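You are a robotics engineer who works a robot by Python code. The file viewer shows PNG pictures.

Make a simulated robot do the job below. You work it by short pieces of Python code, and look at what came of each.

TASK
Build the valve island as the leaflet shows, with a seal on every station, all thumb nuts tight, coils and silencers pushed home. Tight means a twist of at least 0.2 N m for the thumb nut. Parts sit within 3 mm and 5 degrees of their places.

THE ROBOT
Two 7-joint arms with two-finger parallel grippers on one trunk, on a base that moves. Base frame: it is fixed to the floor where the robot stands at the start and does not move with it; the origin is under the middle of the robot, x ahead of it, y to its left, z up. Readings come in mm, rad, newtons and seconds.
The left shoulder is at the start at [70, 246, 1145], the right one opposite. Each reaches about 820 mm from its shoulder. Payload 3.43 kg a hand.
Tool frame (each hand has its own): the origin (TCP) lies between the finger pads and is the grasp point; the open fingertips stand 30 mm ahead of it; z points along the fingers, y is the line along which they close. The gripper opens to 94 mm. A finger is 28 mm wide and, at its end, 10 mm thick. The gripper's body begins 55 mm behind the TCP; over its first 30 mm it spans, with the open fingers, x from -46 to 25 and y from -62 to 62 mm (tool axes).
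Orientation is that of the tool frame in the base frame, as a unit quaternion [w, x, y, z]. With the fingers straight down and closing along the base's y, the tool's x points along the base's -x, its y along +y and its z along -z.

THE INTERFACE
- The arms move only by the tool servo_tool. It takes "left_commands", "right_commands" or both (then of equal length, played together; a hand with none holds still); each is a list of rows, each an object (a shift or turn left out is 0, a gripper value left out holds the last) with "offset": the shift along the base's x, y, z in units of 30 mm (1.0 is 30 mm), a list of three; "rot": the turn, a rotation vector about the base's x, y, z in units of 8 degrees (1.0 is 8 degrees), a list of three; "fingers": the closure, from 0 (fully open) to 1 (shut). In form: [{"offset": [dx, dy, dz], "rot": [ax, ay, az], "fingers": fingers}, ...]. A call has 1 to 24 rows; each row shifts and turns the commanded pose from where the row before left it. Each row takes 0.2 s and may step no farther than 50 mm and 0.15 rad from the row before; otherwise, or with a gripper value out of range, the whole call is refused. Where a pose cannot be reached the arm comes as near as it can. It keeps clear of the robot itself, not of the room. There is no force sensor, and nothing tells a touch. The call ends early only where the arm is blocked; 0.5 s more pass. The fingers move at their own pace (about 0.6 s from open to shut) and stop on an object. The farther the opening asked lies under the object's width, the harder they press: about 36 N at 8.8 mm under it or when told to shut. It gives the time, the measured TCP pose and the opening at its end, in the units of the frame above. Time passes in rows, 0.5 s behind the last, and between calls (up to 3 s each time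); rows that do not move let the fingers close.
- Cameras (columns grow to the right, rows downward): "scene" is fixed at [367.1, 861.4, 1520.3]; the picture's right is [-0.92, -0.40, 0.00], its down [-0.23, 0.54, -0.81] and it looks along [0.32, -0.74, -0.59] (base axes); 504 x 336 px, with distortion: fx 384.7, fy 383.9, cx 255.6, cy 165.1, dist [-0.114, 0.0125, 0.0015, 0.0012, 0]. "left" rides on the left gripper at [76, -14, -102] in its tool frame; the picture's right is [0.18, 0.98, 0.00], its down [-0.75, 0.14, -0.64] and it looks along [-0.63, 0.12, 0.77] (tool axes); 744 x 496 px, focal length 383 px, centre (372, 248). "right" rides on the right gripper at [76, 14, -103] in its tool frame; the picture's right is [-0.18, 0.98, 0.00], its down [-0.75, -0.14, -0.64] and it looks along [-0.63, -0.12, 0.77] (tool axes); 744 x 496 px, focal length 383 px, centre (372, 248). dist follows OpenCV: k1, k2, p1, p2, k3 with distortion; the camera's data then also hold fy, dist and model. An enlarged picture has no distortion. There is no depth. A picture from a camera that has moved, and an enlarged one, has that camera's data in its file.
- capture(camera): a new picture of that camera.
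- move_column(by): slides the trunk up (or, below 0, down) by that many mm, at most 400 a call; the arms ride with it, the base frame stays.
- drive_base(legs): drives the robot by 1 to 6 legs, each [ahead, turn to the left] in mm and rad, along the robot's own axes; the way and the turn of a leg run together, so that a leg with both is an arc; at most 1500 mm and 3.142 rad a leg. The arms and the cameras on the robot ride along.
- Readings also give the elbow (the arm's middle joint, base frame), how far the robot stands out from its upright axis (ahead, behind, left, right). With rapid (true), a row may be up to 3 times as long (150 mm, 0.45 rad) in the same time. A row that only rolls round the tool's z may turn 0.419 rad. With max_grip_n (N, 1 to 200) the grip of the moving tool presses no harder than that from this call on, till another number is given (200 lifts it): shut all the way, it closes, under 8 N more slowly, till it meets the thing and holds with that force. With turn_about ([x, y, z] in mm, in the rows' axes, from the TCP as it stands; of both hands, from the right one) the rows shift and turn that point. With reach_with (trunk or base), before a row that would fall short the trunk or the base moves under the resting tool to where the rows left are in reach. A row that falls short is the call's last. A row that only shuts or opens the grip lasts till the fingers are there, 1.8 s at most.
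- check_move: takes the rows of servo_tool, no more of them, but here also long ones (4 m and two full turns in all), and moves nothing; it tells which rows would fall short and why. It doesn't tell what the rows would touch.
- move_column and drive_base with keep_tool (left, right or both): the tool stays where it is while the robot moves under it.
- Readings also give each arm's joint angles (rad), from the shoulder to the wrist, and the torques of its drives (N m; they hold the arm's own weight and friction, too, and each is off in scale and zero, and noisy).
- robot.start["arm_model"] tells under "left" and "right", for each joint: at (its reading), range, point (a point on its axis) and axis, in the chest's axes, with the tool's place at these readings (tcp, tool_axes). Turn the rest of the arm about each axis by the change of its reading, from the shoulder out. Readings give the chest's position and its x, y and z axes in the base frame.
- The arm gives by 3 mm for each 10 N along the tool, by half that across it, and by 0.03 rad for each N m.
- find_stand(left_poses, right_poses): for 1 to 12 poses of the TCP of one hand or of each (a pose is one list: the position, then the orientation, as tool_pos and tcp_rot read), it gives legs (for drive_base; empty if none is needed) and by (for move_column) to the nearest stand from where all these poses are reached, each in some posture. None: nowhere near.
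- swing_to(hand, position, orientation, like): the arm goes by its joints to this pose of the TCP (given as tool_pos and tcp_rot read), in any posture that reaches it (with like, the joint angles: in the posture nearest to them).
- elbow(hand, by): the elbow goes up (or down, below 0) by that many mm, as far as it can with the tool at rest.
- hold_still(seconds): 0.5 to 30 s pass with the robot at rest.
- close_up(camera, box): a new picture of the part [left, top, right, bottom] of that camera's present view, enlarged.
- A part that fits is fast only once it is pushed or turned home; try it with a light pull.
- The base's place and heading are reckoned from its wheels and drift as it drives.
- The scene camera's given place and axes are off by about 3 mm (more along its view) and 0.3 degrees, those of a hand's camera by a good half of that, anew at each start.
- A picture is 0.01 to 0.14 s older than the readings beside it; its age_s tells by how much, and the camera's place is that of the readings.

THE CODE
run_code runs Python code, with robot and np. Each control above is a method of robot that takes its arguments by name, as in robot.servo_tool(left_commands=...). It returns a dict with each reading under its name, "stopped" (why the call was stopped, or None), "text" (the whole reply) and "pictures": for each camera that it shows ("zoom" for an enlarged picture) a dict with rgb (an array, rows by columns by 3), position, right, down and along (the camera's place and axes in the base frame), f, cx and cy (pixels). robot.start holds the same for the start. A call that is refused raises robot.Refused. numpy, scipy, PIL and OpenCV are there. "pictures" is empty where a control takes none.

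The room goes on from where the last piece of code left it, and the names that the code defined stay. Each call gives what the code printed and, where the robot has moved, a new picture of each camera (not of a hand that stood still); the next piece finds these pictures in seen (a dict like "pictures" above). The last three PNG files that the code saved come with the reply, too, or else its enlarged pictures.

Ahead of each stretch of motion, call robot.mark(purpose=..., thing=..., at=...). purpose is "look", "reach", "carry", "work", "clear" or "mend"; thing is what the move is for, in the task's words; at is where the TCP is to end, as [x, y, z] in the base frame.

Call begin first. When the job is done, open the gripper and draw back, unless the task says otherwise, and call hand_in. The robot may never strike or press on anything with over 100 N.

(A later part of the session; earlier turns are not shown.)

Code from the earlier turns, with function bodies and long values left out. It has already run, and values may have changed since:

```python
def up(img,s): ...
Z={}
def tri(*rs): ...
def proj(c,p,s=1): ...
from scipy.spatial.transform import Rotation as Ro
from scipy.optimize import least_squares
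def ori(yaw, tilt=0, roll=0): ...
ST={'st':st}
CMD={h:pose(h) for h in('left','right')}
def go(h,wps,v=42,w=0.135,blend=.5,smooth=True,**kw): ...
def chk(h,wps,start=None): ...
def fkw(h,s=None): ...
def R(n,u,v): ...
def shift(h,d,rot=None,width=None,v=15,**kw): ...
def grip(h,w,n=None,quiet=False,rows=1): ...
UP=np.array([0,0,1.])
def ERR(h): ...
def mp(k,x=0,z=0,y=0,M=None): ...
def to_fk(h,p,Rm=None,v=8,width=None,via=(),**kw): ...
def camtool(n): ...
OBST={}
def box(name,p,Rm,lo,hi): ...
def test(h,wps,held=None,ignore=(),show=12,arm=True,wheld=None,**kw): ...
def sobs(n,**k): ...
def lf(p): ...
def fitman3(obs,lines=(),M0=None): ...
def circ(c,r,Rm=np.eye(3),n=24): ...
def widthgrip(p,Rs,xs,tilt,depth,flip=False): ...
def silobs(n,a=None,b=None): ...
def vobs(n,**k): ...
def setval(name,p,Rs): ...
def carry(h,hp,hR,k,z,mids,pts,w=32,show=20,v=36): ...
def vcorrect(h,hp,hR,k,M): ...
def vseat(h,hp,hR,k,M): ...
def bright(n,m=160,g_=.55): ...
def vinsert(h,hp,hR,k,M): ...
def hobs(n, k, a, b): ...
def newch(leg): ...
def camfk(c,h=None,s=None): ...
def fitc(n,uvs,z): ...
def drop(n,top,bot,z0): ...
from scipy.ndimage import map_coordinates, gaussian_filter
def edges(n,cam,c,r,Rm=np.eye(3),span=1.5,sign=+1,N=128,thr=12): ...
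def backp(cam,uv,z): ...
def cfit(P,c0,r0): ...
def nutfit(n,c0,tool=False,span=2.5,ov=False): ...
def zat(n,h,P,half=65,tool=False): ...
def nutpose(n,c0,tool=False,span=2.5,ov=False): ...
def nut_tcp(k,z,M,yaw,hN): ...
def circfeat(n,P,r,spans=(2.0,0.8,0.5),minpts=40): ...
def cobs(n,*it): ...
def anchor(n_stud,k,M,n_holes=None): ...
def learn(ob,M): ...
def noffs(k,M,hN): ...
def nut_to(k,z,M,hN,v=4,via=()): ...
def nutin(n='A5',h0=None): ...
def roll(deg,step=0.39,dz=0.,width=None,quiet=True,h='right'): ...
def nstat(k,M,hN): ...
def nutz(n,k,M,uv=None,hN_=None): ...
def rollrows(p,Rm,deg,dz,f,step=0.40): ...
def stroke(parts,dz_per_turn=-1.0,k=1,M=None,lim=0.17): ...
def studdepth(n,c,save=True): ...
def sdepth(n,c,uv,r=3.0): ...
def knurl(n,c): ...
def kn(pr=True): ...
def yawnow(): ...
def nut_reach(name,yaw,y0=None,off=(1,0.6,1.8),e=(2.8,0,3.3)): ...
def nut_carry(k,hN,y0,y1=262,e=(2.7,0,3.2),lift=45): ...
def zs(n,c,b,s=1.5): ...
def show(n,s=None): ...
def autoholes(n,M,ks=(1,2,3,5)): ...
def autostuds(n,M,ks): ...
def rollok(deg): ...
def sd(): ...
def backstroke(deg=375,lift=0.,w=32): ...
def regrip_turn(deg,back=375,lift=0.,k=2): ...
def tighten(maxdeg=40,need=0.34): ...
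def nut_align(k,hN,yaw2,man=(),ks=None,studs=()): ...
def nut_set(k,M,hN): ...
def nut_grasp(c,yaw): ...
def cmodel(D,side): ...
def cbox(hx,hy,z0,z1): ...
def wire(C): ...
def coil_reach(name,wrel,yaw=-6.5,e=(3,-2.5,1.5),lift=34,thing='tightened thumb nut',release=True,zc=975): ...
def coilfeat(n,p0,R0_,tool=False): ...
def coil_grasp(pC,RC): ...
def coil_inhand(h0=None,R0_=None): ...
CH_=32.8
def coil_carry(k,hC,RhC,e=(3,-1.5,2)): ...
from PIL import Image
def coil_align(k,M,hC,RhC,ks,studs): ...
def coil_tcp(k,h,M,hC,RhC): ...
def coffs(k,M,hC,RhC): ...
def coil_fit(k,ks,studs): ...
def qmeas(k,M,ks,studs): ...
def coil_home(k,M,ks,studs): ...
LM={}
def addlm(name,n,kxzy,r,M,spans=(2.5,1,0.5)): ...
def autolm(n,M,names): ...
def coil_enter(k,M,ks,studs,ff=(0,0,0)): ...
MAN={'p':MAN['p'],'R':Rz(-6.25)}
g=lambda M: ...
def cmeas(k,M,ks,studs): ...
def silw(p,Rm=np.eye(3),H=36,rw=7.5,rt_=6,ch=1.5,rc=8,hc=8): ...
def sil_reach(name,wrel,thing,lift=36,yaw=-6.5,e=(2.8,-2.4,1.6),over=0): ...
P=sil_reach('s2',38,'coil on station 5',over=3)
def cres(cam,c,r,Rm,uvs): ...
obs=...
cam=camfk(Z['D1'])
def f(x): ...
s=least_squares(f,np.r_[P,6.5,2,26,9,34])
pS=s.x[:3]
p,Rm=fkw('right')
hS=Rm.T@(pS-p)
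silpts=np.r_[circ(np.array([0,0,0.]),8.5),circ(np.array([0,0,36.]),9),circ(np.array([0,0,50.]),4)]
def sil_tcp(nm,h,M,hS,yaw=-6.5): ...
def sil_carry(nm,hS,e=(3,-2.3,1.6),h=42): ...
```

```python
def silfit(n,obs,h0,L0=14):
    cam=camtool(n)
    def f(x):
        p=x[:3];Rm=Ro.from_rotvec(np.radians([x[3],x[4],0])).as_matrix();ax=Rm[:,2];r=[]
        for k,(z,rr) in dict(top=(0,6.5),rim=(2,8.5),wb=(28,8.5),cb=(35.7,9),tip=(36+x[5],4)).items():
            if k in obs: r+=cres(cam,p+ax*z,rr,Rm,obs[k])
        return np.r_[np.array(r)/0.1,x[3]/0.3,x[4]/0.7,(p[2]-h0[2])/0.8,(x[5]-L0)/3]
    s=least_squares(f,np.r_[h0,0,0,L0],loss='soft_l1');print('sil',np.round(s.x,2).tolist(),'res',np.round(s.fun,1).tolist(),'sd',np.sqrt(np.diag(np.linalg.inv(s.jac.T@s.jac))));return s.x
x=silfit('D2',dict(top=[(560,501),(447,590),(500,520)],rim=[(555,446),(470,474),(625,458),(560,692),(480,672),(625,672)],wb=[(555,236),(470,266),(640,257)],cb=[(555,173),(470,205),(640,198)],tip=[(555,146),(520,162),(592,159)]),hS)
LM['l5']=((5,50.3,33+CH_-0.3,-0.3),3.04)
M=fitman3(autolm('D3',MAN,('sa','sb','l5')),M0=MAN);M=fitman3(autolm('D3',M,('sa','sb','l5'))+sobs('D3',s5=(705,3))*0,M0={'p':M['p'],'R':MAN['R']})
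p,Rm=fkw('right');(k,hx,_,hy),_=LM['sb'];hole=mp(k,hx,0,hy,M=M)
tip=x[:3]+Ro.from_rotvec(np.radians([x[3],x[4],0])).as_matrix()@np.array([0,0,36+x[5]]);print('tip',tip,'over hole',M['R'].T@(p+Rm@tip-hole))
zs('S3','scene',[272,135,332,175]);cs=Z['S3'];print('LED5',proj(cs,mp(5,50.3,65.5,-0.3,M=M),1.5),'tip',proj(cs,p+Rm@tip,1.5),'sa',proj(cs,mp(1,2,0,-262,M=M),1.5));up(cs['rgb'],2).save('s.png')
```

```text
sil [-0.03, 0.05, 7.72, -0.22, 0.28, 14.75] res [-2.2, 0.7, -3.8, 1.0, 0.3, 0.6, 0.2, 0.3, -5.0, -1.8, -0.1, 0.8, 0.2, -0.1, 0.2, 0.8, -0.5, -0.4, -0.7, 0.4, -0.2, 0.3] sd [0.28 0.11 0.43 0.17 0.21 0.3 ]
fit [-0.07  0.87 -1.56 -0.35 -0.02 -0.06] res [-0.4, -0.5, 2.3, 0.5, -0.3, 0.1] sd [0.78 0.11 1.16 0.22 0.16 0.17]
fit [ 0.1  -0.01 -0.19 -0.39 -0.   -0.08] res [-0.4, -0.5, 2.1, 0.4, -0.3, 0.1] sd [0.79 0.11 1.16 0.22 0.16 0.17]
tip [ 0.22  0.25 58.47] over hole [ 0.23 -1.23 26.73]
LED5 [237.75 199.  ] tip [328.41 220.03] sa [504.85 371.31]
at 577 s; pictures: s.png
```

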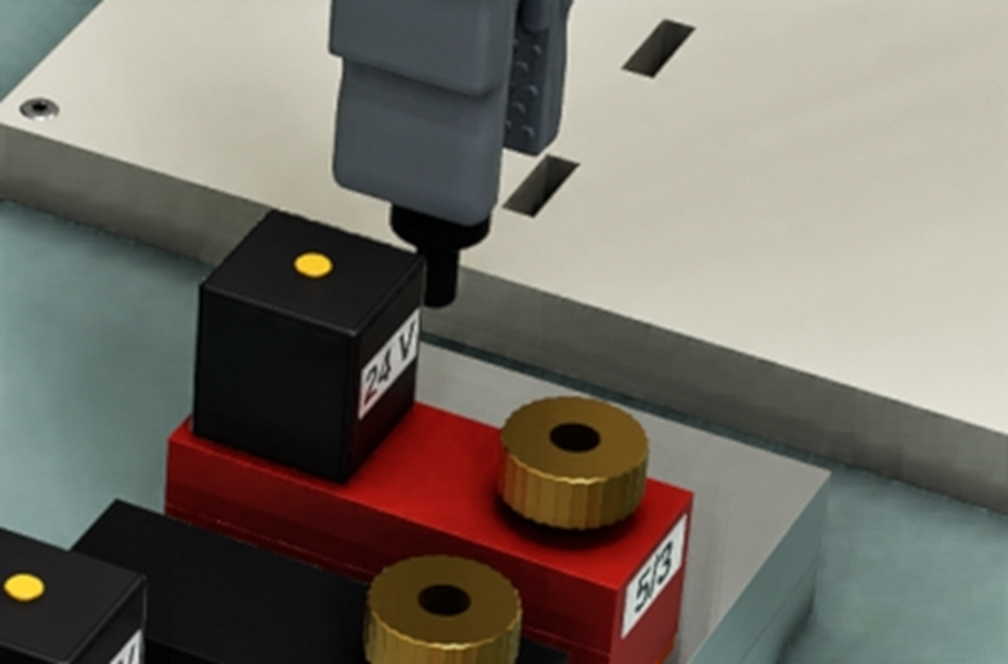

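```python
addlm('l5','D3',(5,50.3,33+CH_-0.3,-0.3),3.04,M)
TIP=np.array([0.25,0.05,58.5])
def soffs(nm,M,TIP):
    p,Rm=fkw('right');(k,hx,_,hy),_r=LM[nm];a=M['R'].T@(p+Rm@TIP-mp(k,hx,0,hy,M=M));print('tip over hole',np.round(a,2).tolist(),'tilt',np.round(np.degrees(M['R'].T@Rm[:,2])[:2],2).tolist(),'errz',round(ERR('right')[2],2),'tq',ST['st']['right_joint torques'][:4]);return a
def smeas(nm,M,names,studs=(5,),box=(230,0,680,300)):
    zs('D4','right',list(box));g=lambda M:autolm('D4',M,names);best=None
    for d in ((0,0,0),(-1.8,-0.9,2.7),(1.5,0.5,-2),(0,0,2.5),(0,0,-2.5)):
        M0={'p':M['p']+M['R']@np.array(d),'R':M['R']};ob=g(M0)
        if best is None or len(ob)>len(best[0]): best=(ob,M0)
    M2=fitman3(best[0],M0=best[1]);M2=fitman3(g(M2)+autostuds('D4',M2,studs),M0={'p':M2['p'],'R':MAN['R']});return M2,soffs(nm,M2,TIP)
a=soffs('sb',M,TIP);p,Rm=fkw('right')
to_fk('right',p+M['R']@(np.array([0,0,2.8])-a),ori(-6.5),v=10)
M2,a=smeas('sb',M,('sa','l5'));zat('D2','right',(0,0,45),66,tool=True);show('D4');show('D2')
```

```text
l5 [50.3  -0.28 65.5 ] 2.99
tip over hole [0.2, -1.44, 26.7] tilt [-0.02, 0.45] errz 0.96 tq [15.14, -0.78, 2.45, -5.99]
right t 578.3 fk [622.3  -46.96 914.14] ypr [-6.32  0.02  0.02] read [622.5, -47.9, 914.5] w 15.4 err [ 2.94 -2.57  1.46] [ 0.09 -0.06  0.26] 
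   q [2.506, 0.162, 0.188, 1.934, -0.222, -0.738, 0.908] tq [15.98, -1.38, 2.28, -5.25, -0.09, 0.19, -0.02] elb [433.9, -162.8, 1356.1] trunk -725.0 [116.3, 61.6, 1143.7] stop None
fit [-0.03 -0.08 -0.13  0.   -0.    0.  ] res [0.0, -0.0, -0.0, 0.0] sd [0.63 0.09 0.75 0.15 0.19 0.14]
stud 5 [752.0, 33.5] 2.85; 
fit [-0.86  0.05 -1.   -0.43  0.88  0.13] res [0.3, 1.2, -3.2, 0.2, 0.9, -1.1] sd [1.08 0.14 0.77 0.18 0.33 0.23]
tip over hole [0.06, 0.22, 4.55] tilt [0.85, 0.55] errz 1.46 tq [15.98, -1.38, 2.28, -5.25]
at 578 s; pictures: scene, right, zD4.png, zD2.png
```

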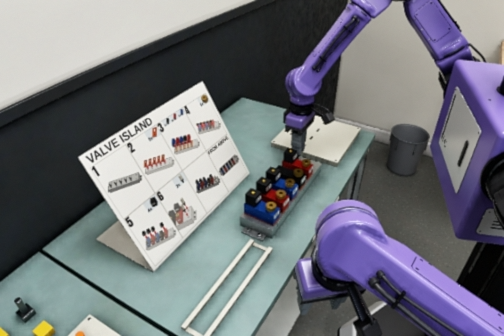

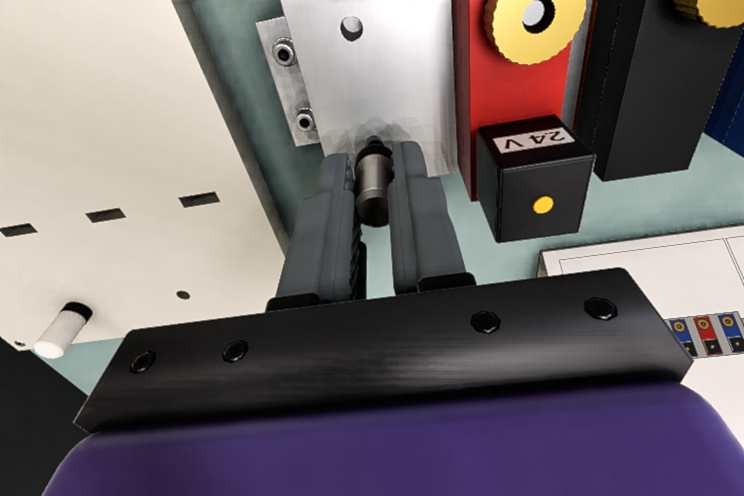

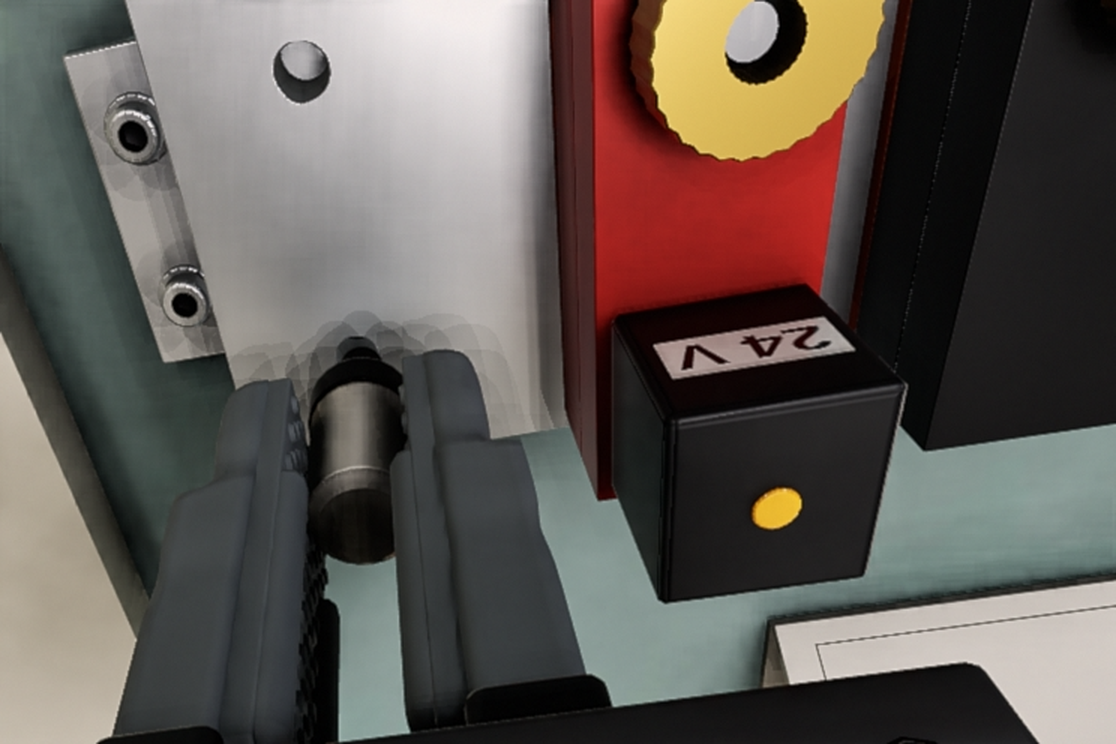

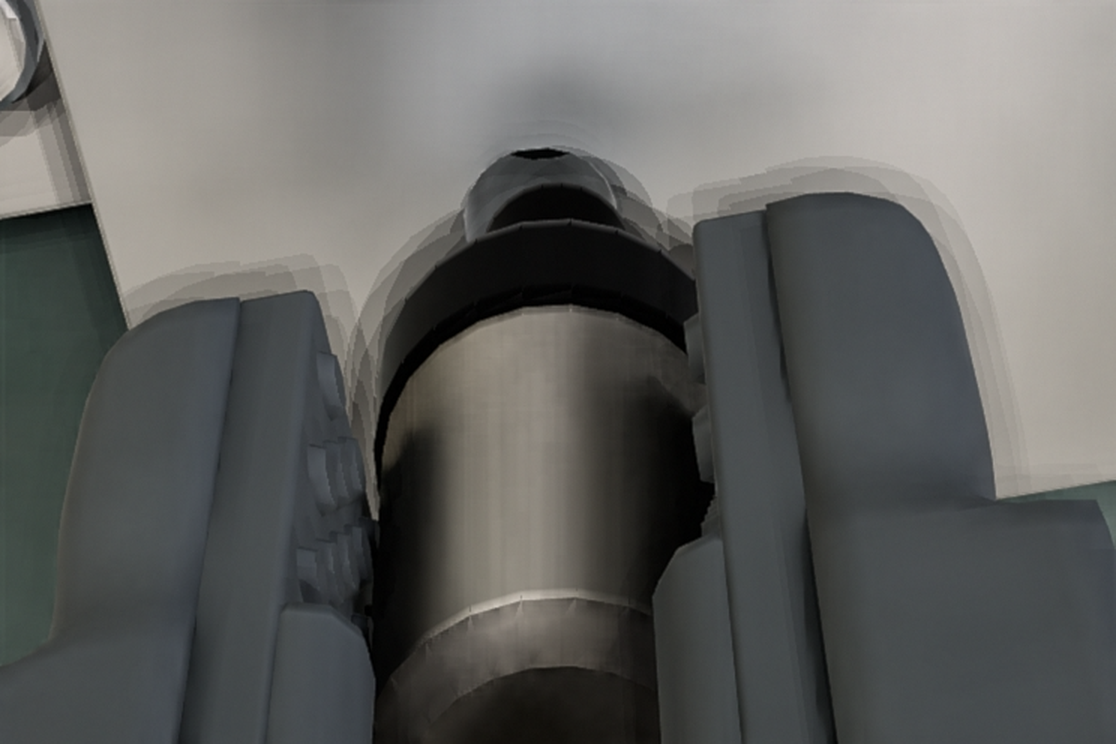

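```python
def rimc(n,uvs,z,r):
    cam=camtool(n);P=backp(cam,np.array(uvs)/1.5,z);s=least_squares(lambda x:np.linalg.norm(P[:,:2]-x,axis=1)-r,[0,0]);return np.round(s.x,2),np.round(s.fun,2)
M2=fitman3(autolm('D4',M,('sa','l5')),M0=M);a=soffs('sb',M2,TIP)
print('hole',rimc('D2',[(540,148),(467,200),(615,195),(485,172),(590,163),(468,235)],58.5+a[2],4.2))
print('stem',rimc('D2',[(555,183),(492,222),(620,222),(520,193),(595,194)],58.0,4.0))
print('collar',rimc('D2',[(555,219),(470,245),(640,240),(410,295),(690,278)],43.4,9.0));up(Z['D2']['rgb'][70:190,290:450],5).save('s.png')
```

```text
fit [-0.03 -0.08 -0.13  0.   -0.    0.  ] res [0.0, -0.0, -0.0, 0.0] sd [0.63 0.09 0.75 0.15 0.19 0.14]
tip over hole [0.26, 0.39, 3.43] tilt [-0.02, 0.41] errz 1.46 tq [15.98, -1.38, 2.28, -5.25]
hole (array([ 0.65, -0.48]), array([-0.03,  0.08,  0.02, -0.01, -0.  , -0.05]))
stem (array([0.39, 0.2 ]), array([ 0.07, -0.1 , -0.1 ,  0.01,  0.02]))
collar (array([0.  , 0.08]), array([ 0.16, -0.08,  0.  , -0.05, -0.1 ]))
at 578 s; pictures: s.png
```

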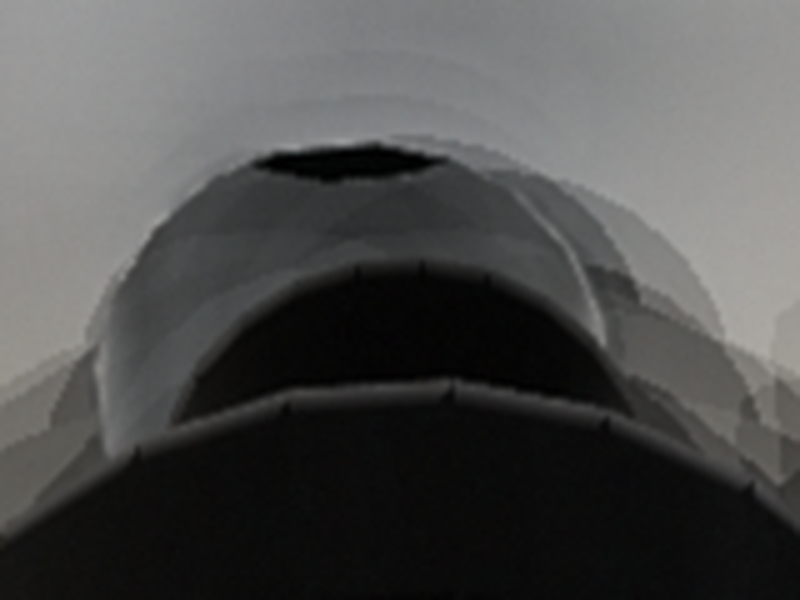

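```python
TIP=np.array([0.1,0.15,58.5])
def smeas(nm,M,names,box=(230,0,680,300)):
    zs('D4','right',list(box));g=lambda M:autolm('D4',M,names);best=None
    for d in ((0,0,0),(-1.8,-0.9,2.7),(1.5,0.5,-2),(0,0,2.5),(0,0,-2.5)):
        M0={'p':M['p']+M['R']@np.array(d),'R':M['R']};ob=g(M0)
        if best is None or len(ob)>len(best[0]): best=(ob,M0)
    M2=fitman3(best[0],M0=best[1]);print('n',len(best[0]));return M2,soffs(nm,M2,TIP)
shift('right',M2['R']@np.array([-0.5,-0.6,-2.0]),v=3,smooth=False,quiet=True);M2,a=smeas('sb',M2,('sa','l5'))
if np.hypot(*a[:2])<0.7:
    shift('right',(0,0,-5-a[2]),v=3,smooth=False,quiet=True);M2,a=smeas('sb',M2,('sa','l5'))
zat('D2','right',(0,0,40),66,tool=True);show('D2',1)
```

```text
fit [ 0.21  0.08  0.16 -0.02 -0.    0.02] res [0.0, -0.0, -0.0, 0.0] sd [0.63 0.09 0.74 0.15 0.19 0.14]
n 2
tip over hole [-0.4, -0.69, 1.12] tilt [-0.03, 0.44] errz 1.39 tq [15.14, -0.53, 2.1, -5.47]
at 579 s; pictures: scene, zD2.png
```

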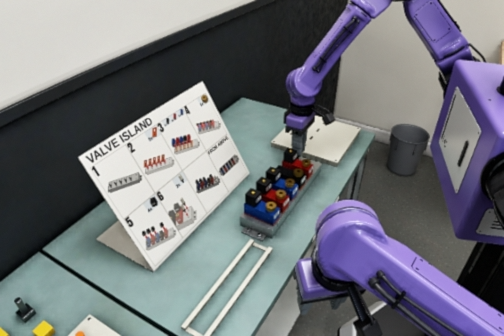

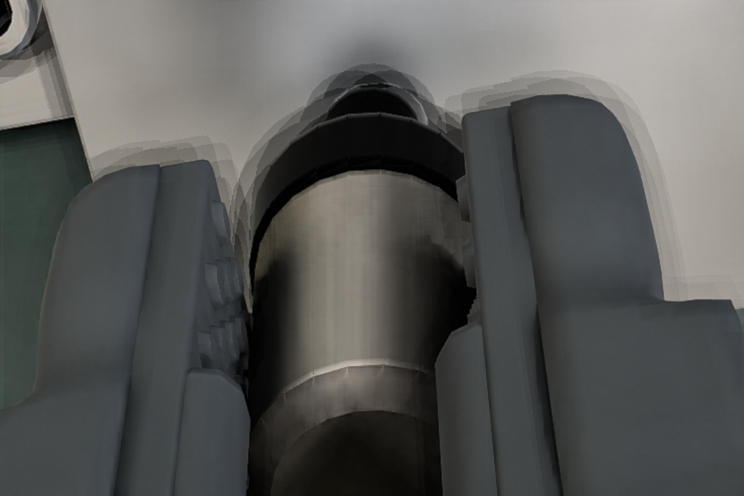

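```python
p0=CMD['right'][0];d=M2['R']@np.array([0.15,0.4,0])
go('right',[(p0+d-UP*0.5,None,None,1.0),(p0+d-UP*6.2,None)],v=2.5,smooth=False,quiet=True);M2,a=smeas('sb',M2,('sa','l5'))
zat('D2','right',(0,0,33),90,tool=True);show('D2',1)
```

```text
fit [-0.05 -0.88 -0.59 -0.01 -0.01  0.03] res [0.0, -0.0, -0.0, 0.0] sd [0.63 0.09 0.73 0.15 0.19 0.14]
n 2
tip over hole [0.12, 0.41, -1.53] tilt [0.08, 0.43] errz 4.4 tq [12.04, -0.87, 1.72, -3.51]
at 580 s; pictures: scene, zD2.png
```

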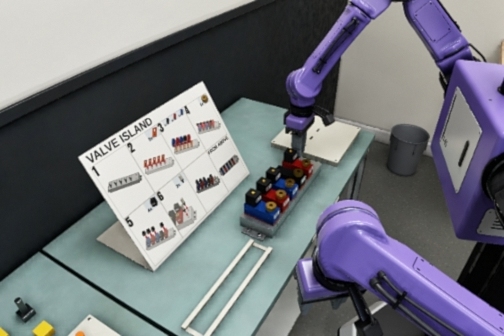

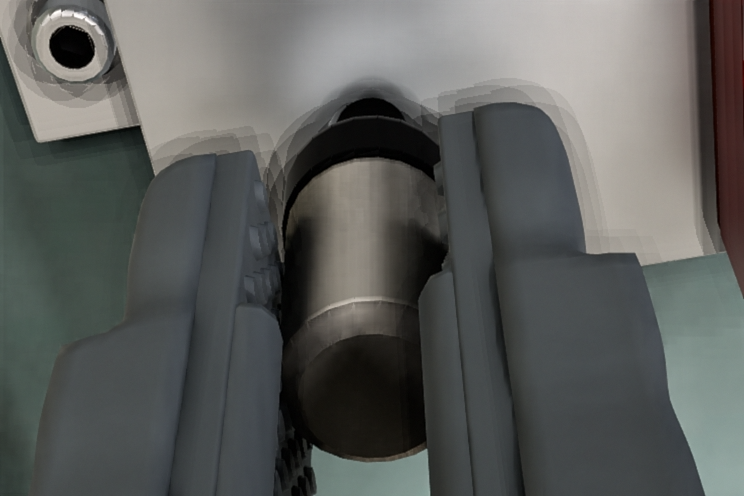

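```python
zat('D2','right',(0,0,45),66,tool=True)
im=Z['D2']['rgb'][80:200,290:450].astype(float);up(np.clip((im/255)**0.7*300,0,255).astype(np.uint8),6).save('s.png')
zs('S3','scene',[272,135,332,175]);up(Z['S3']['rgb'][60:260,120:380],3).save('s2.png')
```

```text
at 580 s; pictures: s.png, s2.png
```

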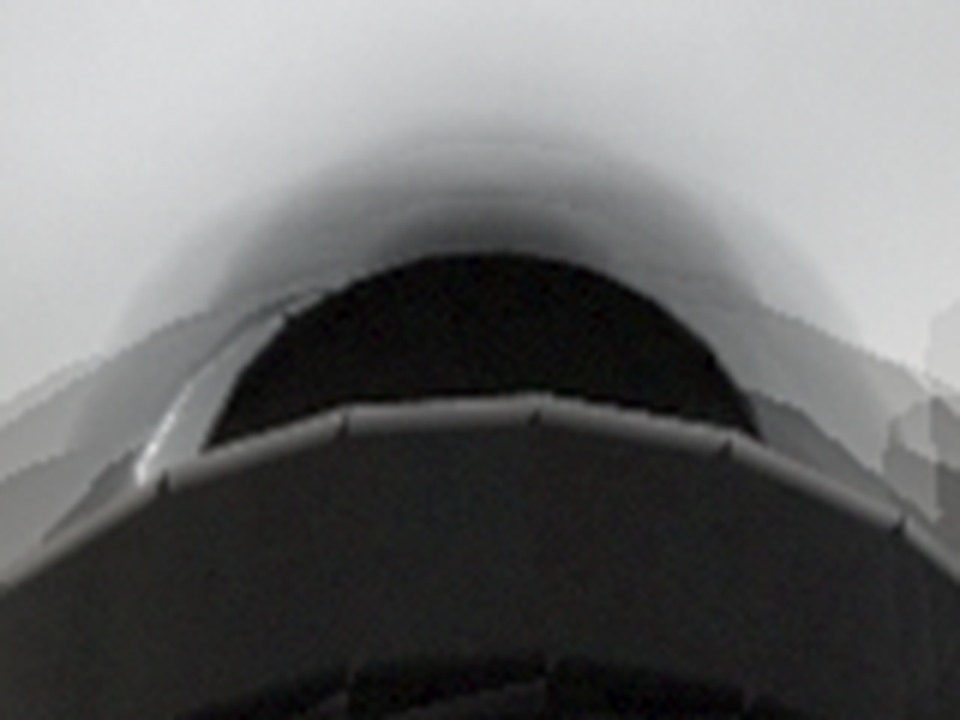

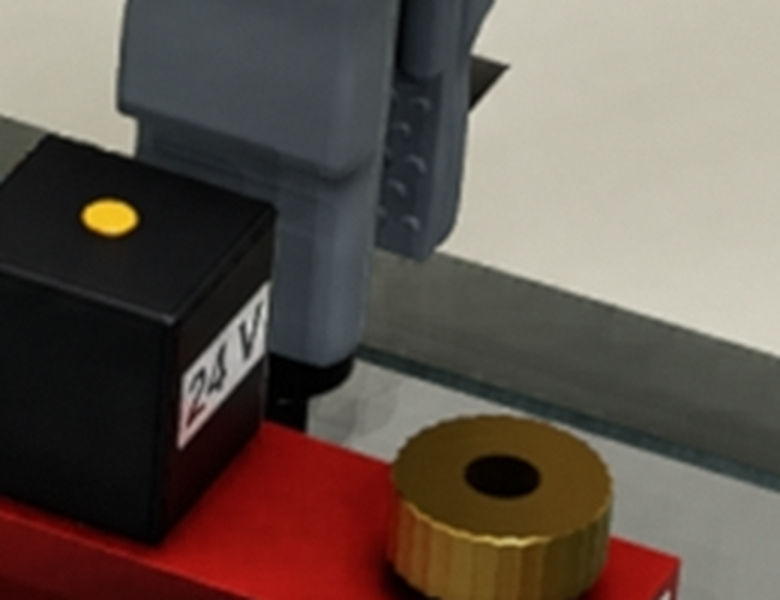

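```python
TIP=np.array([0.35,0.3,57.2])
shift('right',M2['R']@np.array([0.35,-0.9,1.8]),v=1.2,smooth=False,quiet=True);M2,a=smeas('sb',M2,('sa','l5'))
def rimpic():
    zat('D2','right',(0,0,45),66,tool=True);im=Z['D2']['rgb'][80:200,290:450].astype(float);up(np.clip((im/255)**0.7*300,0,255).astype(np.uint8),4).save('s.png')
rimpic()
```

```text
fit [ 0.21  1.01  2.39  0.04  0.04 -0.1 ] res [-0.1, 0.1, 0.1, -0.1] sd [0.68 0.09 0.77 0.16 0.2  0.15]
n 2
tip over hole [0.44, -0.19, -3.0] tilt [0.27, 0.53] errz 2.01 tq [15.64, -0.74, 2.54, -4.43]
at 580 s; pictures: scene, s.png
```

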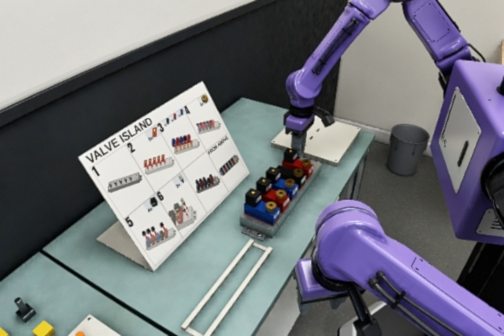

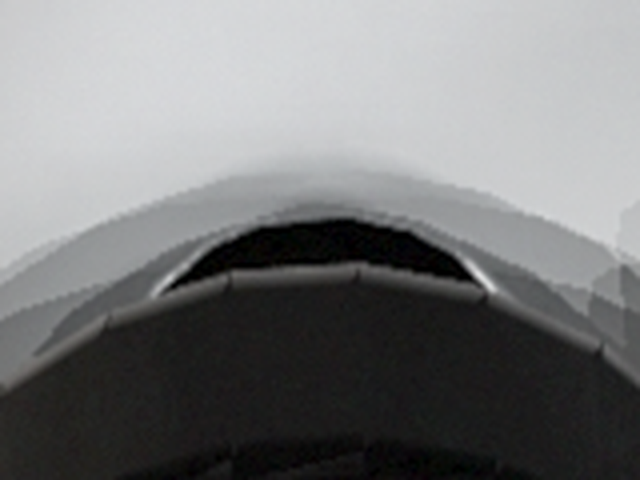

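```python
robot.mark(purpose='work',thing='push the silencer home',at=[622,-47,897])
def silslip():
    zat('D2','right',(0,0,33),90,tool=True);cam=camtool('D2');g=gaussian_filter(Z['D2']['rgb'].astype(float).mean(2),0.8);ph=np.arctan2(14,76);an=ph+np.linspace(-.5,.5,21);zs_=np.arange(24,42,0.1);sc=[]
    for z in zs_:
        P=lambda z:proj(cam,np.c_[8.5*np.cos(an),8.5*np.sin(an),np.full(21,z)]);a,b=P(z-0.3),P(z+0.3);sc.append((map_coordinates(g,[a[:,1]-.5,a[:,0]-.5],order=1)-map_coordinates(g,[b[:,1]-.5,b[:,0]-.5],order=1)).mean())
    z=zs_[int(np.argmax(sc))];print('collar top at tool z',round(z,1));return z
z0=silslip()
shift('right',(0,0,-10),v=3.2,smooth=False,quiet=True);M2,a=smeas('sb',M2,('sa','l5'));silslip()
shift('right',(0,0,-5),v=3,smooth=False,quiet=True);M2,a=smeas('sb',M2,('sa','l5'));silslip();show('D2',0.8)
```

```text
collar top at tool z 35.6
fit [-0.06  0.16 -1.35 -0.01 -0.01  0.03] res [0.0, -0.0, -0.0, 0.0] sd [0.63 0.09 0.71 0.15 0.19 0.14]
n 2
tip over hole [0.44, -0.1, -8.88] tilt [0.27, 0.53] errz 4.81 tq [12.09, -1.55, 1.69, -3.09]
collar top at tool z 35.5
fit [-0.43 -0.41 -0.61 -0.05 -0.02  0.06] res [0.1, -0.1, -0.0, 0.1] sd [0.66 0.09 0.72 0.16 0.2  0.14]
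n 2
tip over hole [0.41, -0.05, -13.12] tilt [0.21, 0.43] errz 5.21 tq [10.77, -0.71, 1.79, -2.94]
collar top at tool z 35.5
at 582 s; pictures: scene, right, zD2.png
```

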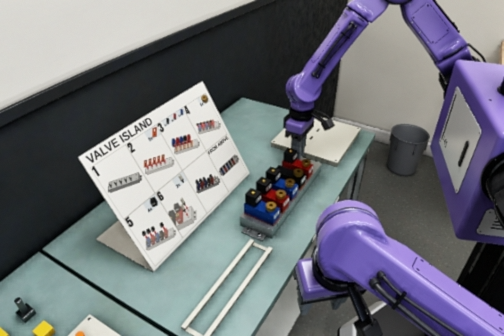

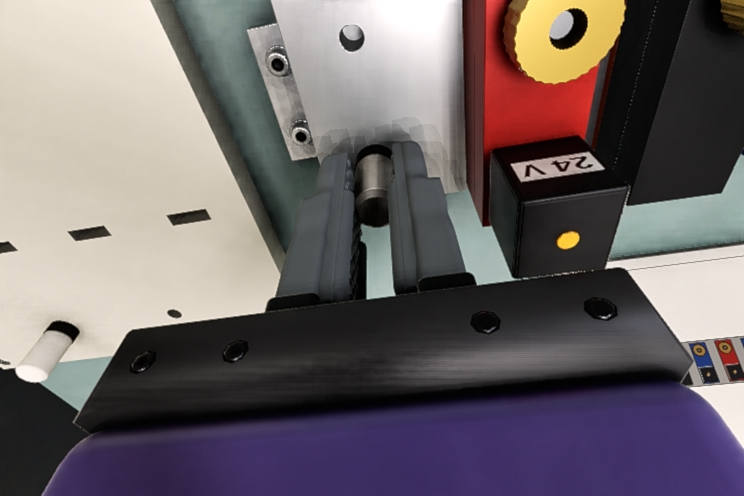

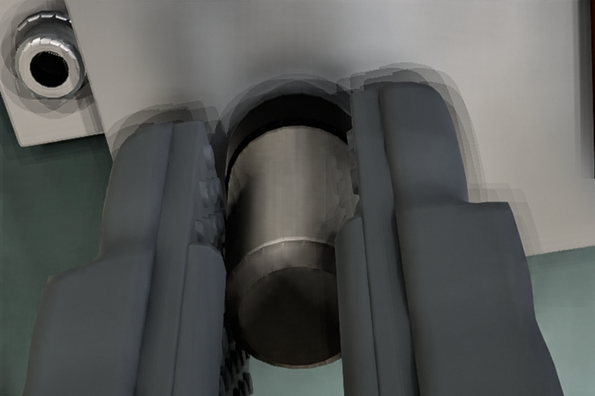

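```python
shift('right',(0,0,-3.5),v=3,smooth=False,quiet=True);M2,a1=smeas('sb',M2,('sa','l5'));silslip()
if a1[2]<a[2]-1.5:
    shift('right',(0,0,-2),v=3,smooth=False,quiet=True);M2,a1=smeas('sb',M2,('sa','l5'));silslip()
up_=ERR('right')[2]-1.5+3.4;print('raise',up_)
shift('right',(0,0,up_),v=5,smooth=False,quiet=True);M2,a2=smeas('sb',M2,('sa','l5'));silslip();show('D2',0.8)
```

```text
fit [ 1.42 -0.56 -1.01  0.07  0.02 -0.03] res [-0.1, 0.0, 0.0, -0.0] sd [0.66 0.09 0.73 0.16 0.2  0.14]
n 2
tip over hole [0.4, -0.1, -15.01] tilt [0.21, 0.26] errz 5.45 tq [9.68, -1.7, 1.92, -2.84]
collar top at tool z 35.5
fit [ 0.28  0.02  1.58 -0.04 -0.    0.01] res [0.0, -0.0, -0.0, -0.0] sd [0.63 0.08 0.7  0.15 0.19 0.14]
n 2
tip over hole [0.41, -0.05, -15.12] tilt [0.23, 0.21] errz 9.09 tq [7.49, -1.76, 1.76, -2.02]
collar top at tool z 35.5
raise 10.987313820322834
fit [-1.85  0.26  0.53 -0.01 -0.   -0.03] res [0.0, 0.0, -0.0, -0.0] sd [0.63 0.08 0.7  0.15 0.19 0.14]
n 2
tip over hole [0.43, -0.06, -14.84] tilt [0.17, 0.49] errz -1.04 tq [18.45, -0.32, 2.36, -5.15]
collar top at tool z 35.5
at 584 s; pictures: scene, zD2.png
```

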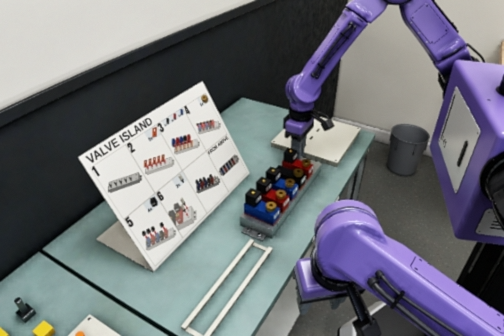

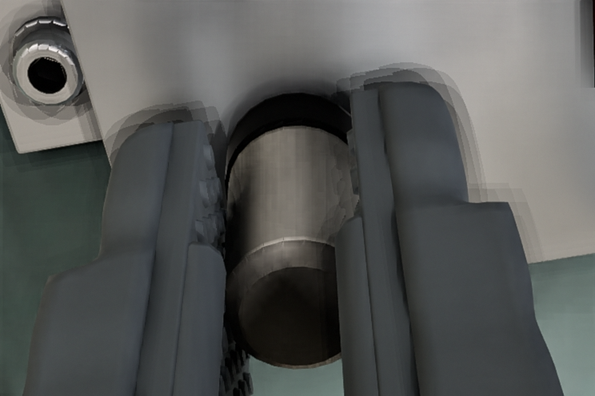

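```python
box('sb',mp(1,50,0,-262,M=M2),M2['R'],(-9,-9,0),(9,9,36))
P=sil_reach('s1',28,'silencer in the far hole',lift=36,e=(3.2,-2.6,2.2),over=0)
```

```text
clear: [('sb', 'fing', -2.6, 0)] of 10 q_end [ 2.51  0.64 -0.14  1.64 -0.33 -0.94  0.48]
every row is in reach
right t 587.6 fk [ 687.05 -286.6   912.19] ypr [-6.03  0.22 -0.03] read [686.7, -287.1, 913.0] w 32.4 err [ 2.45 -2.3   0.89] [-0.05 -0.22  0.47] 
   q [2.522, 0.642, -0.133, 1.648, -0.347, -0.942, 0.483] tq [14.42, -8.44, 3.79, -5.55, -0.07, 0.18, 0.01] elb [423.9, -304.0, 1314.7] trunk -725.0 [115.4, 62.4, 1144.8] stop None
at 588 s; pictures: scene, right, zD1.png
```

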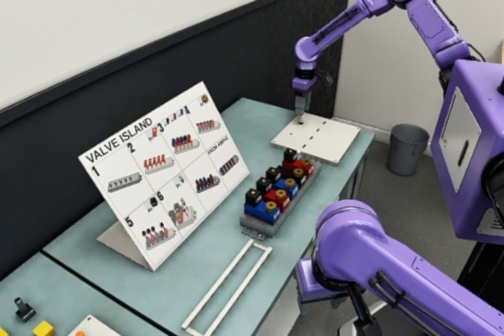

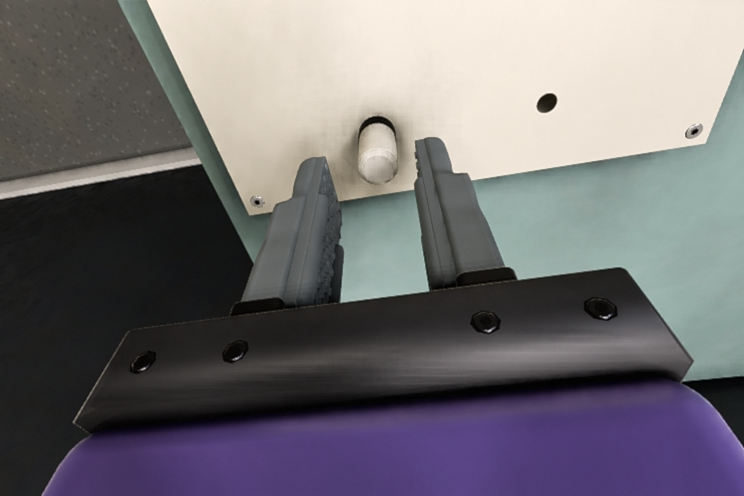

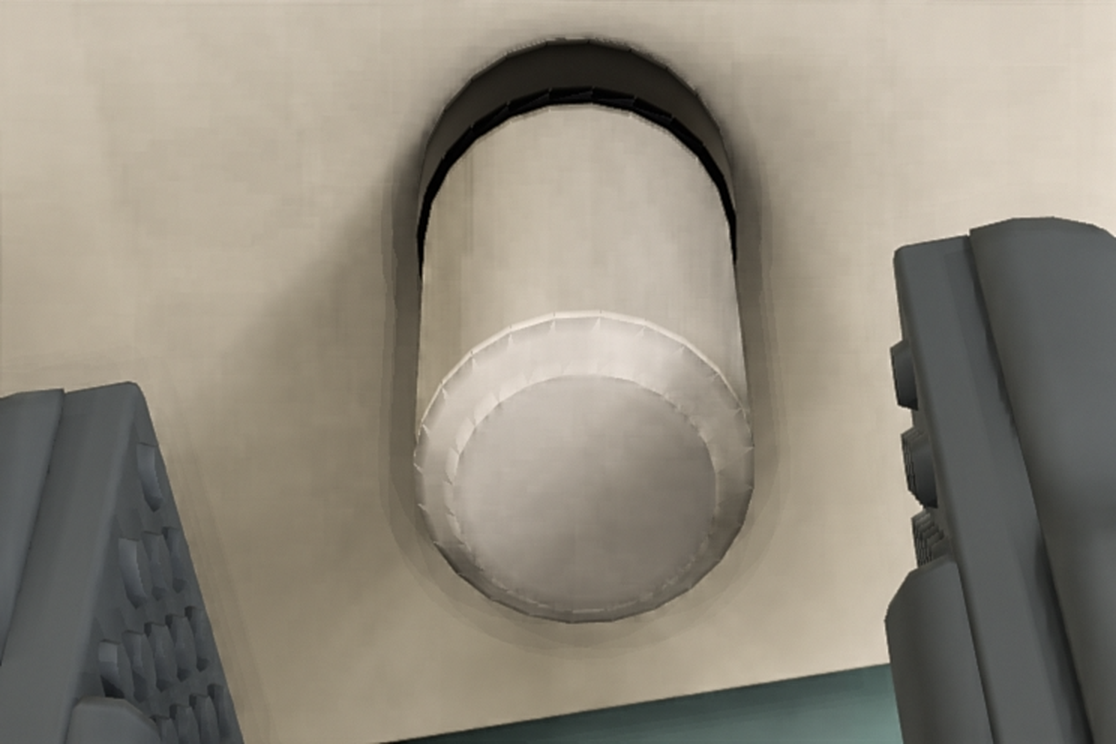

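```python
obs=dict(top=[(455,490),(719,482),(590,374),(585,611),(490,411),(685,404)],rim=[(414,478),(754,465),(590,311),(585,624),(445,385),(722,378),(468,583),(700,582)],wb=[(580,103),(470,148),(690,150),(430,210),(725,210)],cb=[(578,39),(470,85),(690,87),(433,135),(720,132)])
cam=camfk(Z['D1']);I=np.eye(3)
s=least_squares(lambda p:np.array(cres(cam,p,6.56,I,obs['top'])+cres(cam,p-UP*2.09,8.5,I,obs['rim'])+cres(cam,p-UP*28.46,8.5,I,obs['wb'])+cres(cam,p-UP*35.48,9.09,I,obs['cb'])),P);pS=s.x;print(pS,np.abs(s.fun).max())
if np.linalg.norm(pS-P)<3.5:
    to_fk('right',pS+UP*8,ori(-6.5),v=11,width=28)
    p,Rm=fkw('right');hS=Rm.T@(pS-p);print(hS);hS[1]=0.1
    grip('right',0,200)
    if 14.5<ST['st']['right_grip_width']<17.5:
        del OBST['s1'];sil_carry('sa',hS,e=(2.7,-2.6,1.2));zat('D2','right',(0,0,33),90,tool=True);show('D2')
```

```text
[ 687.91 -285.77  872.71] 0.3137196161700109
right t 588.7 fk [ 687.94 -286.5   880.41] ypr [-6.68  0.24 -0.02] read [687.4, -287.0, 881.7] w 28.2 err [ 2.48 -3.03  0.59] [-0.1  -0.45  0.29] 
   q [2.429, 0.648, -0.113, 1.625, -0.367, -0.867, 0.471] tq [15.73, -6.98, 3.29, -5.35, -0.09, 0.19, -0.08] elb [443.6, -299.7, 1300.8] trunk -725.0 [115.6, 62.6, 1144.8] stop None
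[0.15 0.72 7.7 ]
right t 589.3 fk [ 687.87 -285.89  880.82] ypr [-6.66  0.29  0.06] read [687.0, -287.0, 881.6] w 15.5 err [ 2.41 -2.42  1.  ] [-0.03 -0.51  0.31] 
   q [2.431, 0.648, -0.113, 1.627, -0.367, -0.866, 0.471] tq [14.96, -8.06, 3.72, -5.67, -0.02, 0.14, -0.02] elb [439.4, -301.0, 1301.5] trunk -725.0 [115.5, 62.7, 1144.8] stop None
clear: [('v5', 'fing', 8.8, 11), ('nut5', 'fing', 12.6, 11), ('stud5', 'fing', 19.9, 11)] of 12 q_end [ 2.54  0.1   0.19  2.1  -0.26 -0.57  0.93]
every row is in reach
right t 592.4 fk [574.65 -41.57 936.26] ypr [-6.26  0.4   0.13] read [573.3, -42.7, 936.6] w 15.5 err [ 2.74 -1.16 -0.54] [ 0.08 -0.42  0.24] 
   q [2.662, 0.138, 0.208, 2.122, -0.215, -0.693, 0.951] tq [13.17, -0.15, 2.17, -5.65, 0.01, 0.11, -0.08] elb [397.6, -164.2, 1387.7] trunk -725.0 [115.6, 62.5, 1144.2] stop None
Traceback (most recent call last):
  File "code222", line 9, in <module>
    del OBST['s1'];sil_carry('sa',hS,e=(2.7,-2.6,1.2));zat('D2','right',(0,0,33),90,tool=True);show('D2')
                   ~~~~~~~~~^^^^^^^^^^^^^^^^^^^^^^^^^^
  File "code211", line 12, in sil_carry
    go('right',wps,v=36,w=0.14);zs('D3','right',[230,0,680,300]);show('D3');return True
                                                                 ~~~~^^^^^^
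  File "code158", line 6, in show
    def show(n,s=None): up(Z[n]['rgb'],s or Z[n]['s']).save(f'z{n}.png')
                        ~~^^^^^^^^^^^^^^^^^^^^^^^^^^^^
  File "code2", line 6, in up
    return I.fromarray(img).resize((int(img.shape[1]*s),int(img.shape[0]*s)),I.LANCZOS)
           ^^^^^^^^^^^
AttributeError: 'numpy.ndarray' object has no attribute 'fromarray'
at 592 s; pictures: scene, right, 957_zoom.png
```

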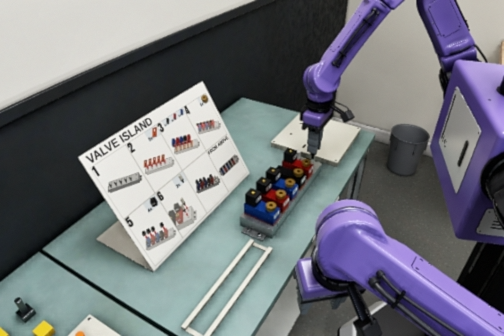

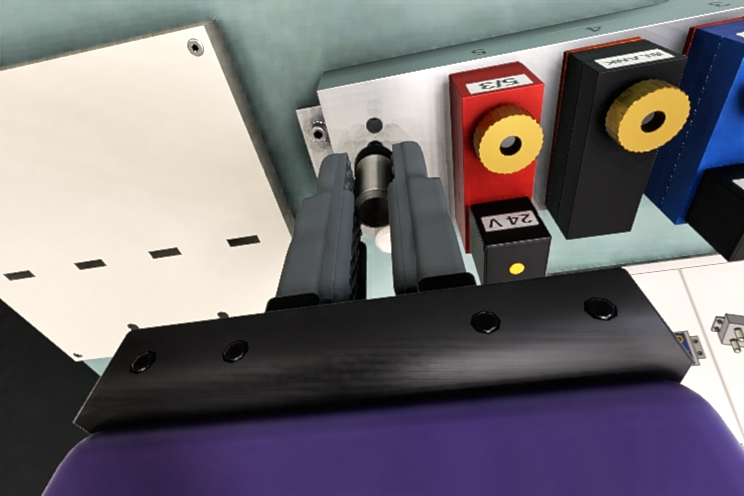

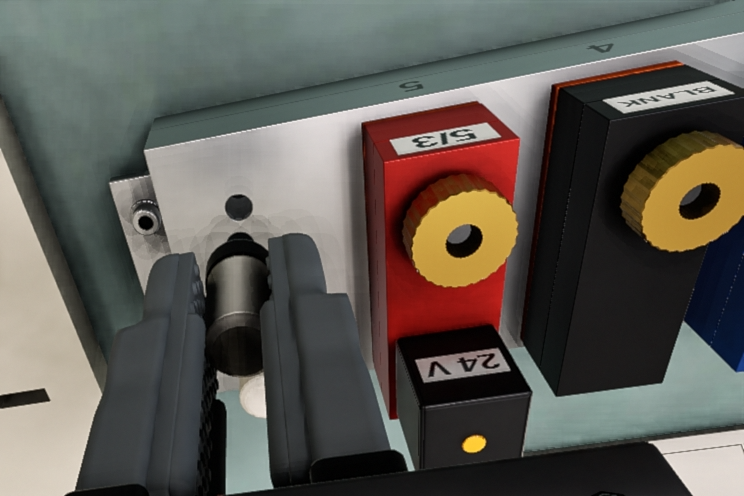

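```python
I=Image
LM['n5']=((5,0,48.4,0),4.33);LM['n4']=((4,0,48.4,0),4.33)
zs('D3','right',[290,40,695,310]);names=('sa','l5','n5','n4')
best=max([(autolm('D3',M0,names),M0) for M0 in [{'p':MAN['p']+np.array(d),'R':MAN['R']} for d in ((0,0,0),(0,1,-1.5),(0,0,1.5))]],key=lambda t:len(t[0]))
M=fitman3(best[0],M0=best[1]);M=fitman3(autolm('D3',M,names),M0={'p':M['p'],'R':MAN['R']})
silslip();show('D2')
print(rimc('D2',[(555,146),(520,162),(592,159)],58.0,4.0));a=soffs('sa',M,TIP)
```

```text
fit [ 0.29  1.28  0.05 -0.1   0.02 -0.03] res [0.1, 0.8, -5.5, -0.4, 0.4, 0.2, 0.4, -0.3] sd [0.39 0.09 0.46 0.11 0.15 0.09]
fit [ 0.    0.    0.   -0.1   0.02 -0.03] res [0.1, 0.8, -5.5, -0.5, 0.4, 0.2, 0.4, -0.3] sd [0.39 0.09 0.46 0.11 0.15 0.09]
collar top at tool z 35.2
(array([0.42, 0.28]), array([ 0.07, -0.05, -0.05]))
tip over hole [0.05, 0.41, 26.22] tilt [0.41, 0.23] errz -0.54 tq [13.17, -0.15, 2.17, -5.65]
at 592 s; pictures: zD2.png
```

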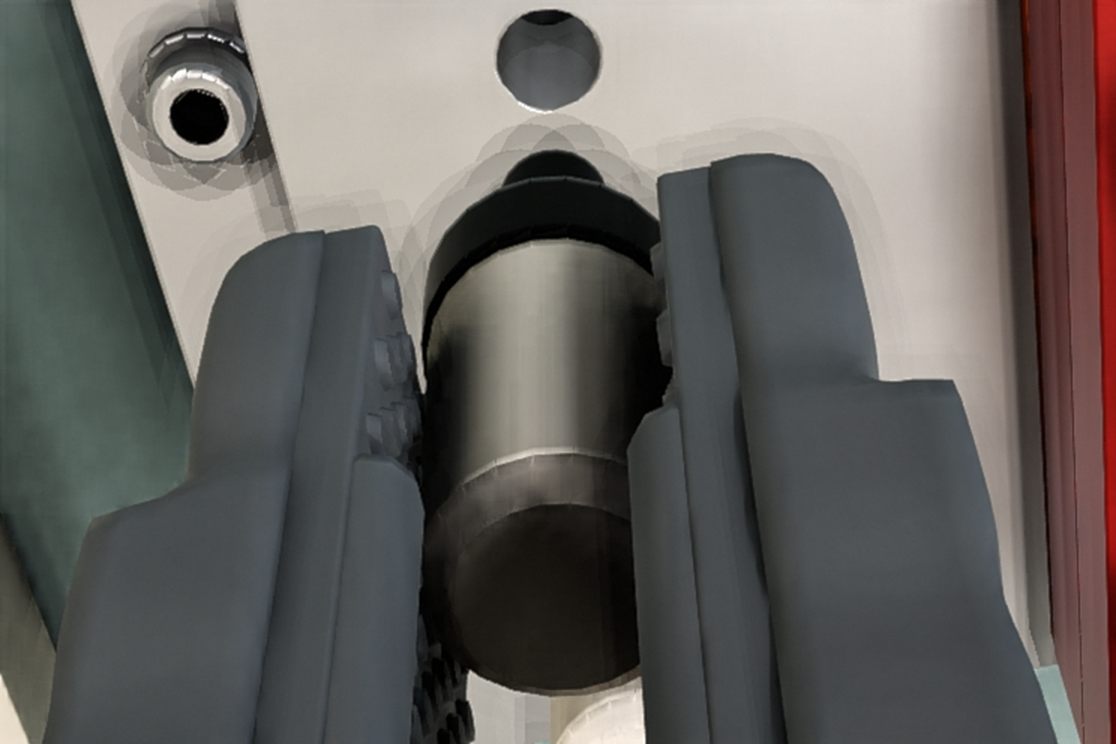

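```python
TIP=np.array([0.2,0.1,57.0]);addlm('l5','D3',(5,50.3,65.5,-0.3),3.04,M)
a=soffs('sa',M,TIP);p,Rm=fkw('right')
to_fk('right',p+M['R']@(np.array([0,0,2.2])-a),ori(-6.5),v=10)
NM=('n5','n4','l5');BX=(339,60,744,330)
M2,a=smeas('sa',M,NM,BX);rimpic()
```

```text
l5 [50.44  0.18 65.5 ] 3.07
tip over hole [0.2, 0.21, 26.42] tilt [0.41, 0.23] errz -0.54 tq [13.17, -0.15, 2.17, -5.65]
right t 593.5 fk [573.68 -44.01 912.98] ypr [-6.31 -0.07 -0.17] read [573.1, -45.1, 913.2] w 15.5 err [ 2.   -3.37  0.41] [-0.08 -0.32  0.43] 
   q [2.594, 0.134, 0.201, 2.114, -0.267, -0.637, 0.962] tq [14.0, -0.92, 1.83, -4.74, -0.08, 0.19, -0.06] elb [414.8, -159.4, 1375.8] trunk -725.0 [115.5, 62.8, 1144.2] stop None
fit [-0.33 -0.67 -0.51  0.02 -0.   -0.02] res [0.0, 0.0, -0.0, -0.0] sd [0.37 0.29 0.42 0.18 0.2  0.13]
n 2
tip over hole [-0.61, -1.87, 3.76] tilt [-0.07, -0.09] errz 0.41 tq [14.0, -0.92, 1.83, -4.74]
at 593 s; pictures: scene, right, s.png
```

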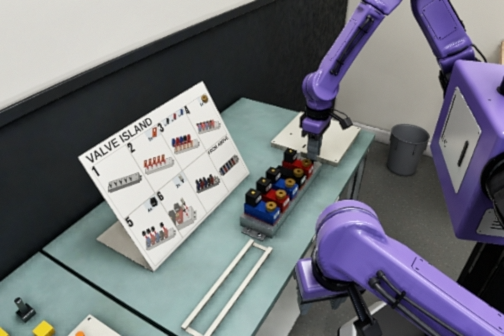

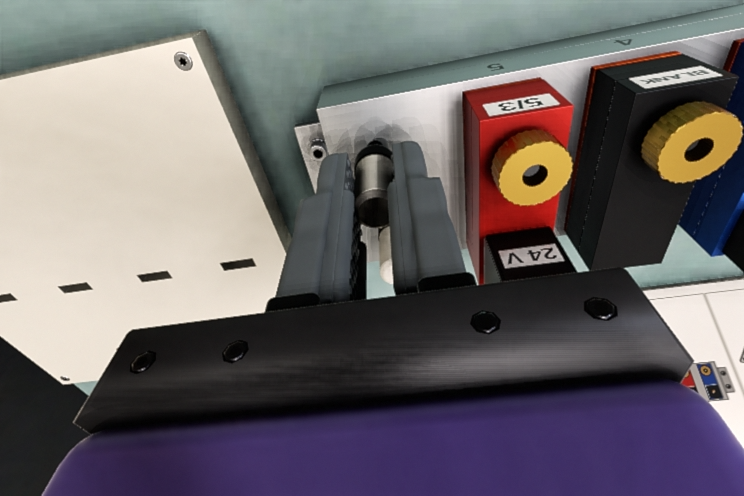

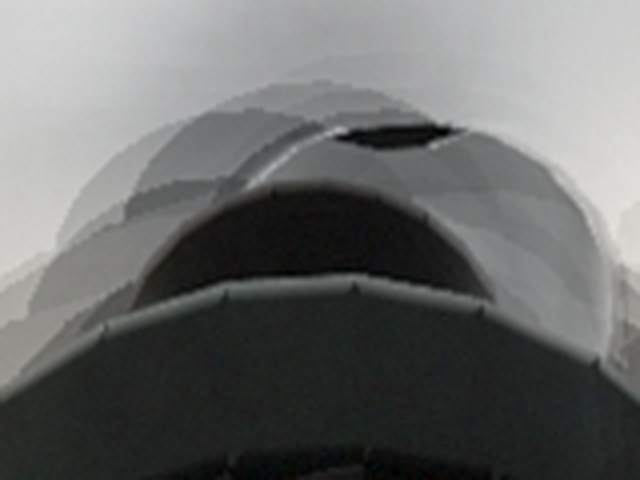

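```python
shift('right',M2['R']@np.array([0.5,1.65,-2.2]),v=3,smooth=False,quiet=True);M2,a=smeas('sa',M2,NM,BX);rimpic()
```

```text
fit [ 0.54 -0.31 -0.17  0.01  0.   -0.  ] res [-0.0, 0.0, 0.0, -0.0] sd [0.36 0.28 0.41 0.17 0.2  0.13]
n 2
tip over hole [-0.24, -0.4, 1.75] tilt [-0.03, -0.12] errz 0.38 tq [13.69, -0.9, 1.97, -4.99]
at 594 s; pictures: scene, s.png
```

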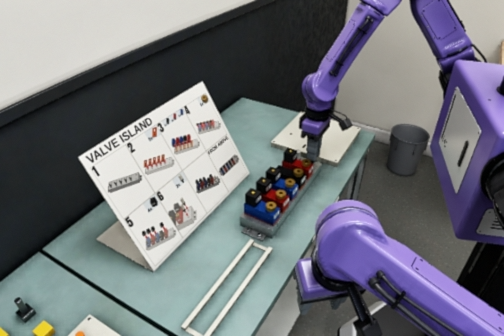

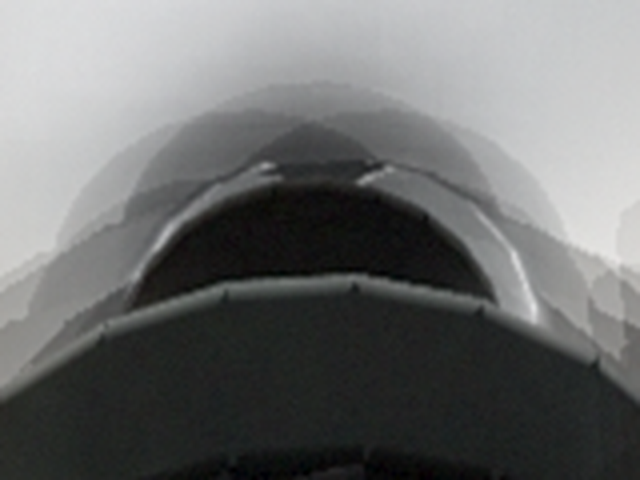

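```python
p0=CMD['right'][0];d=M2['R']@np.array([0.35,0.35,0])
go('right',[(p0+d-UP*0.6,None,None,1.0),(p0+d-UP*5.0,None)],v=2.5,smooth=False,quiet=True);M2,a=smeas('sa',M2,NM,BX);rimpic()
```

```text
fit [-0.48  0.28  0.09 -0.02  0.    0.02] res [-0.0, -0.1, 0.0, 0.1] sd [0.36 0.28 0.41 0.17 0.2  0.13]
n 2
tip over hole [0.16, -0.09, -2.13] tilt [-0.12, -0.18] errz 1.69 tq [13.4, -0.85, 2.19, -5.28]
at 595 s; pictures: scene, right, s.png
```

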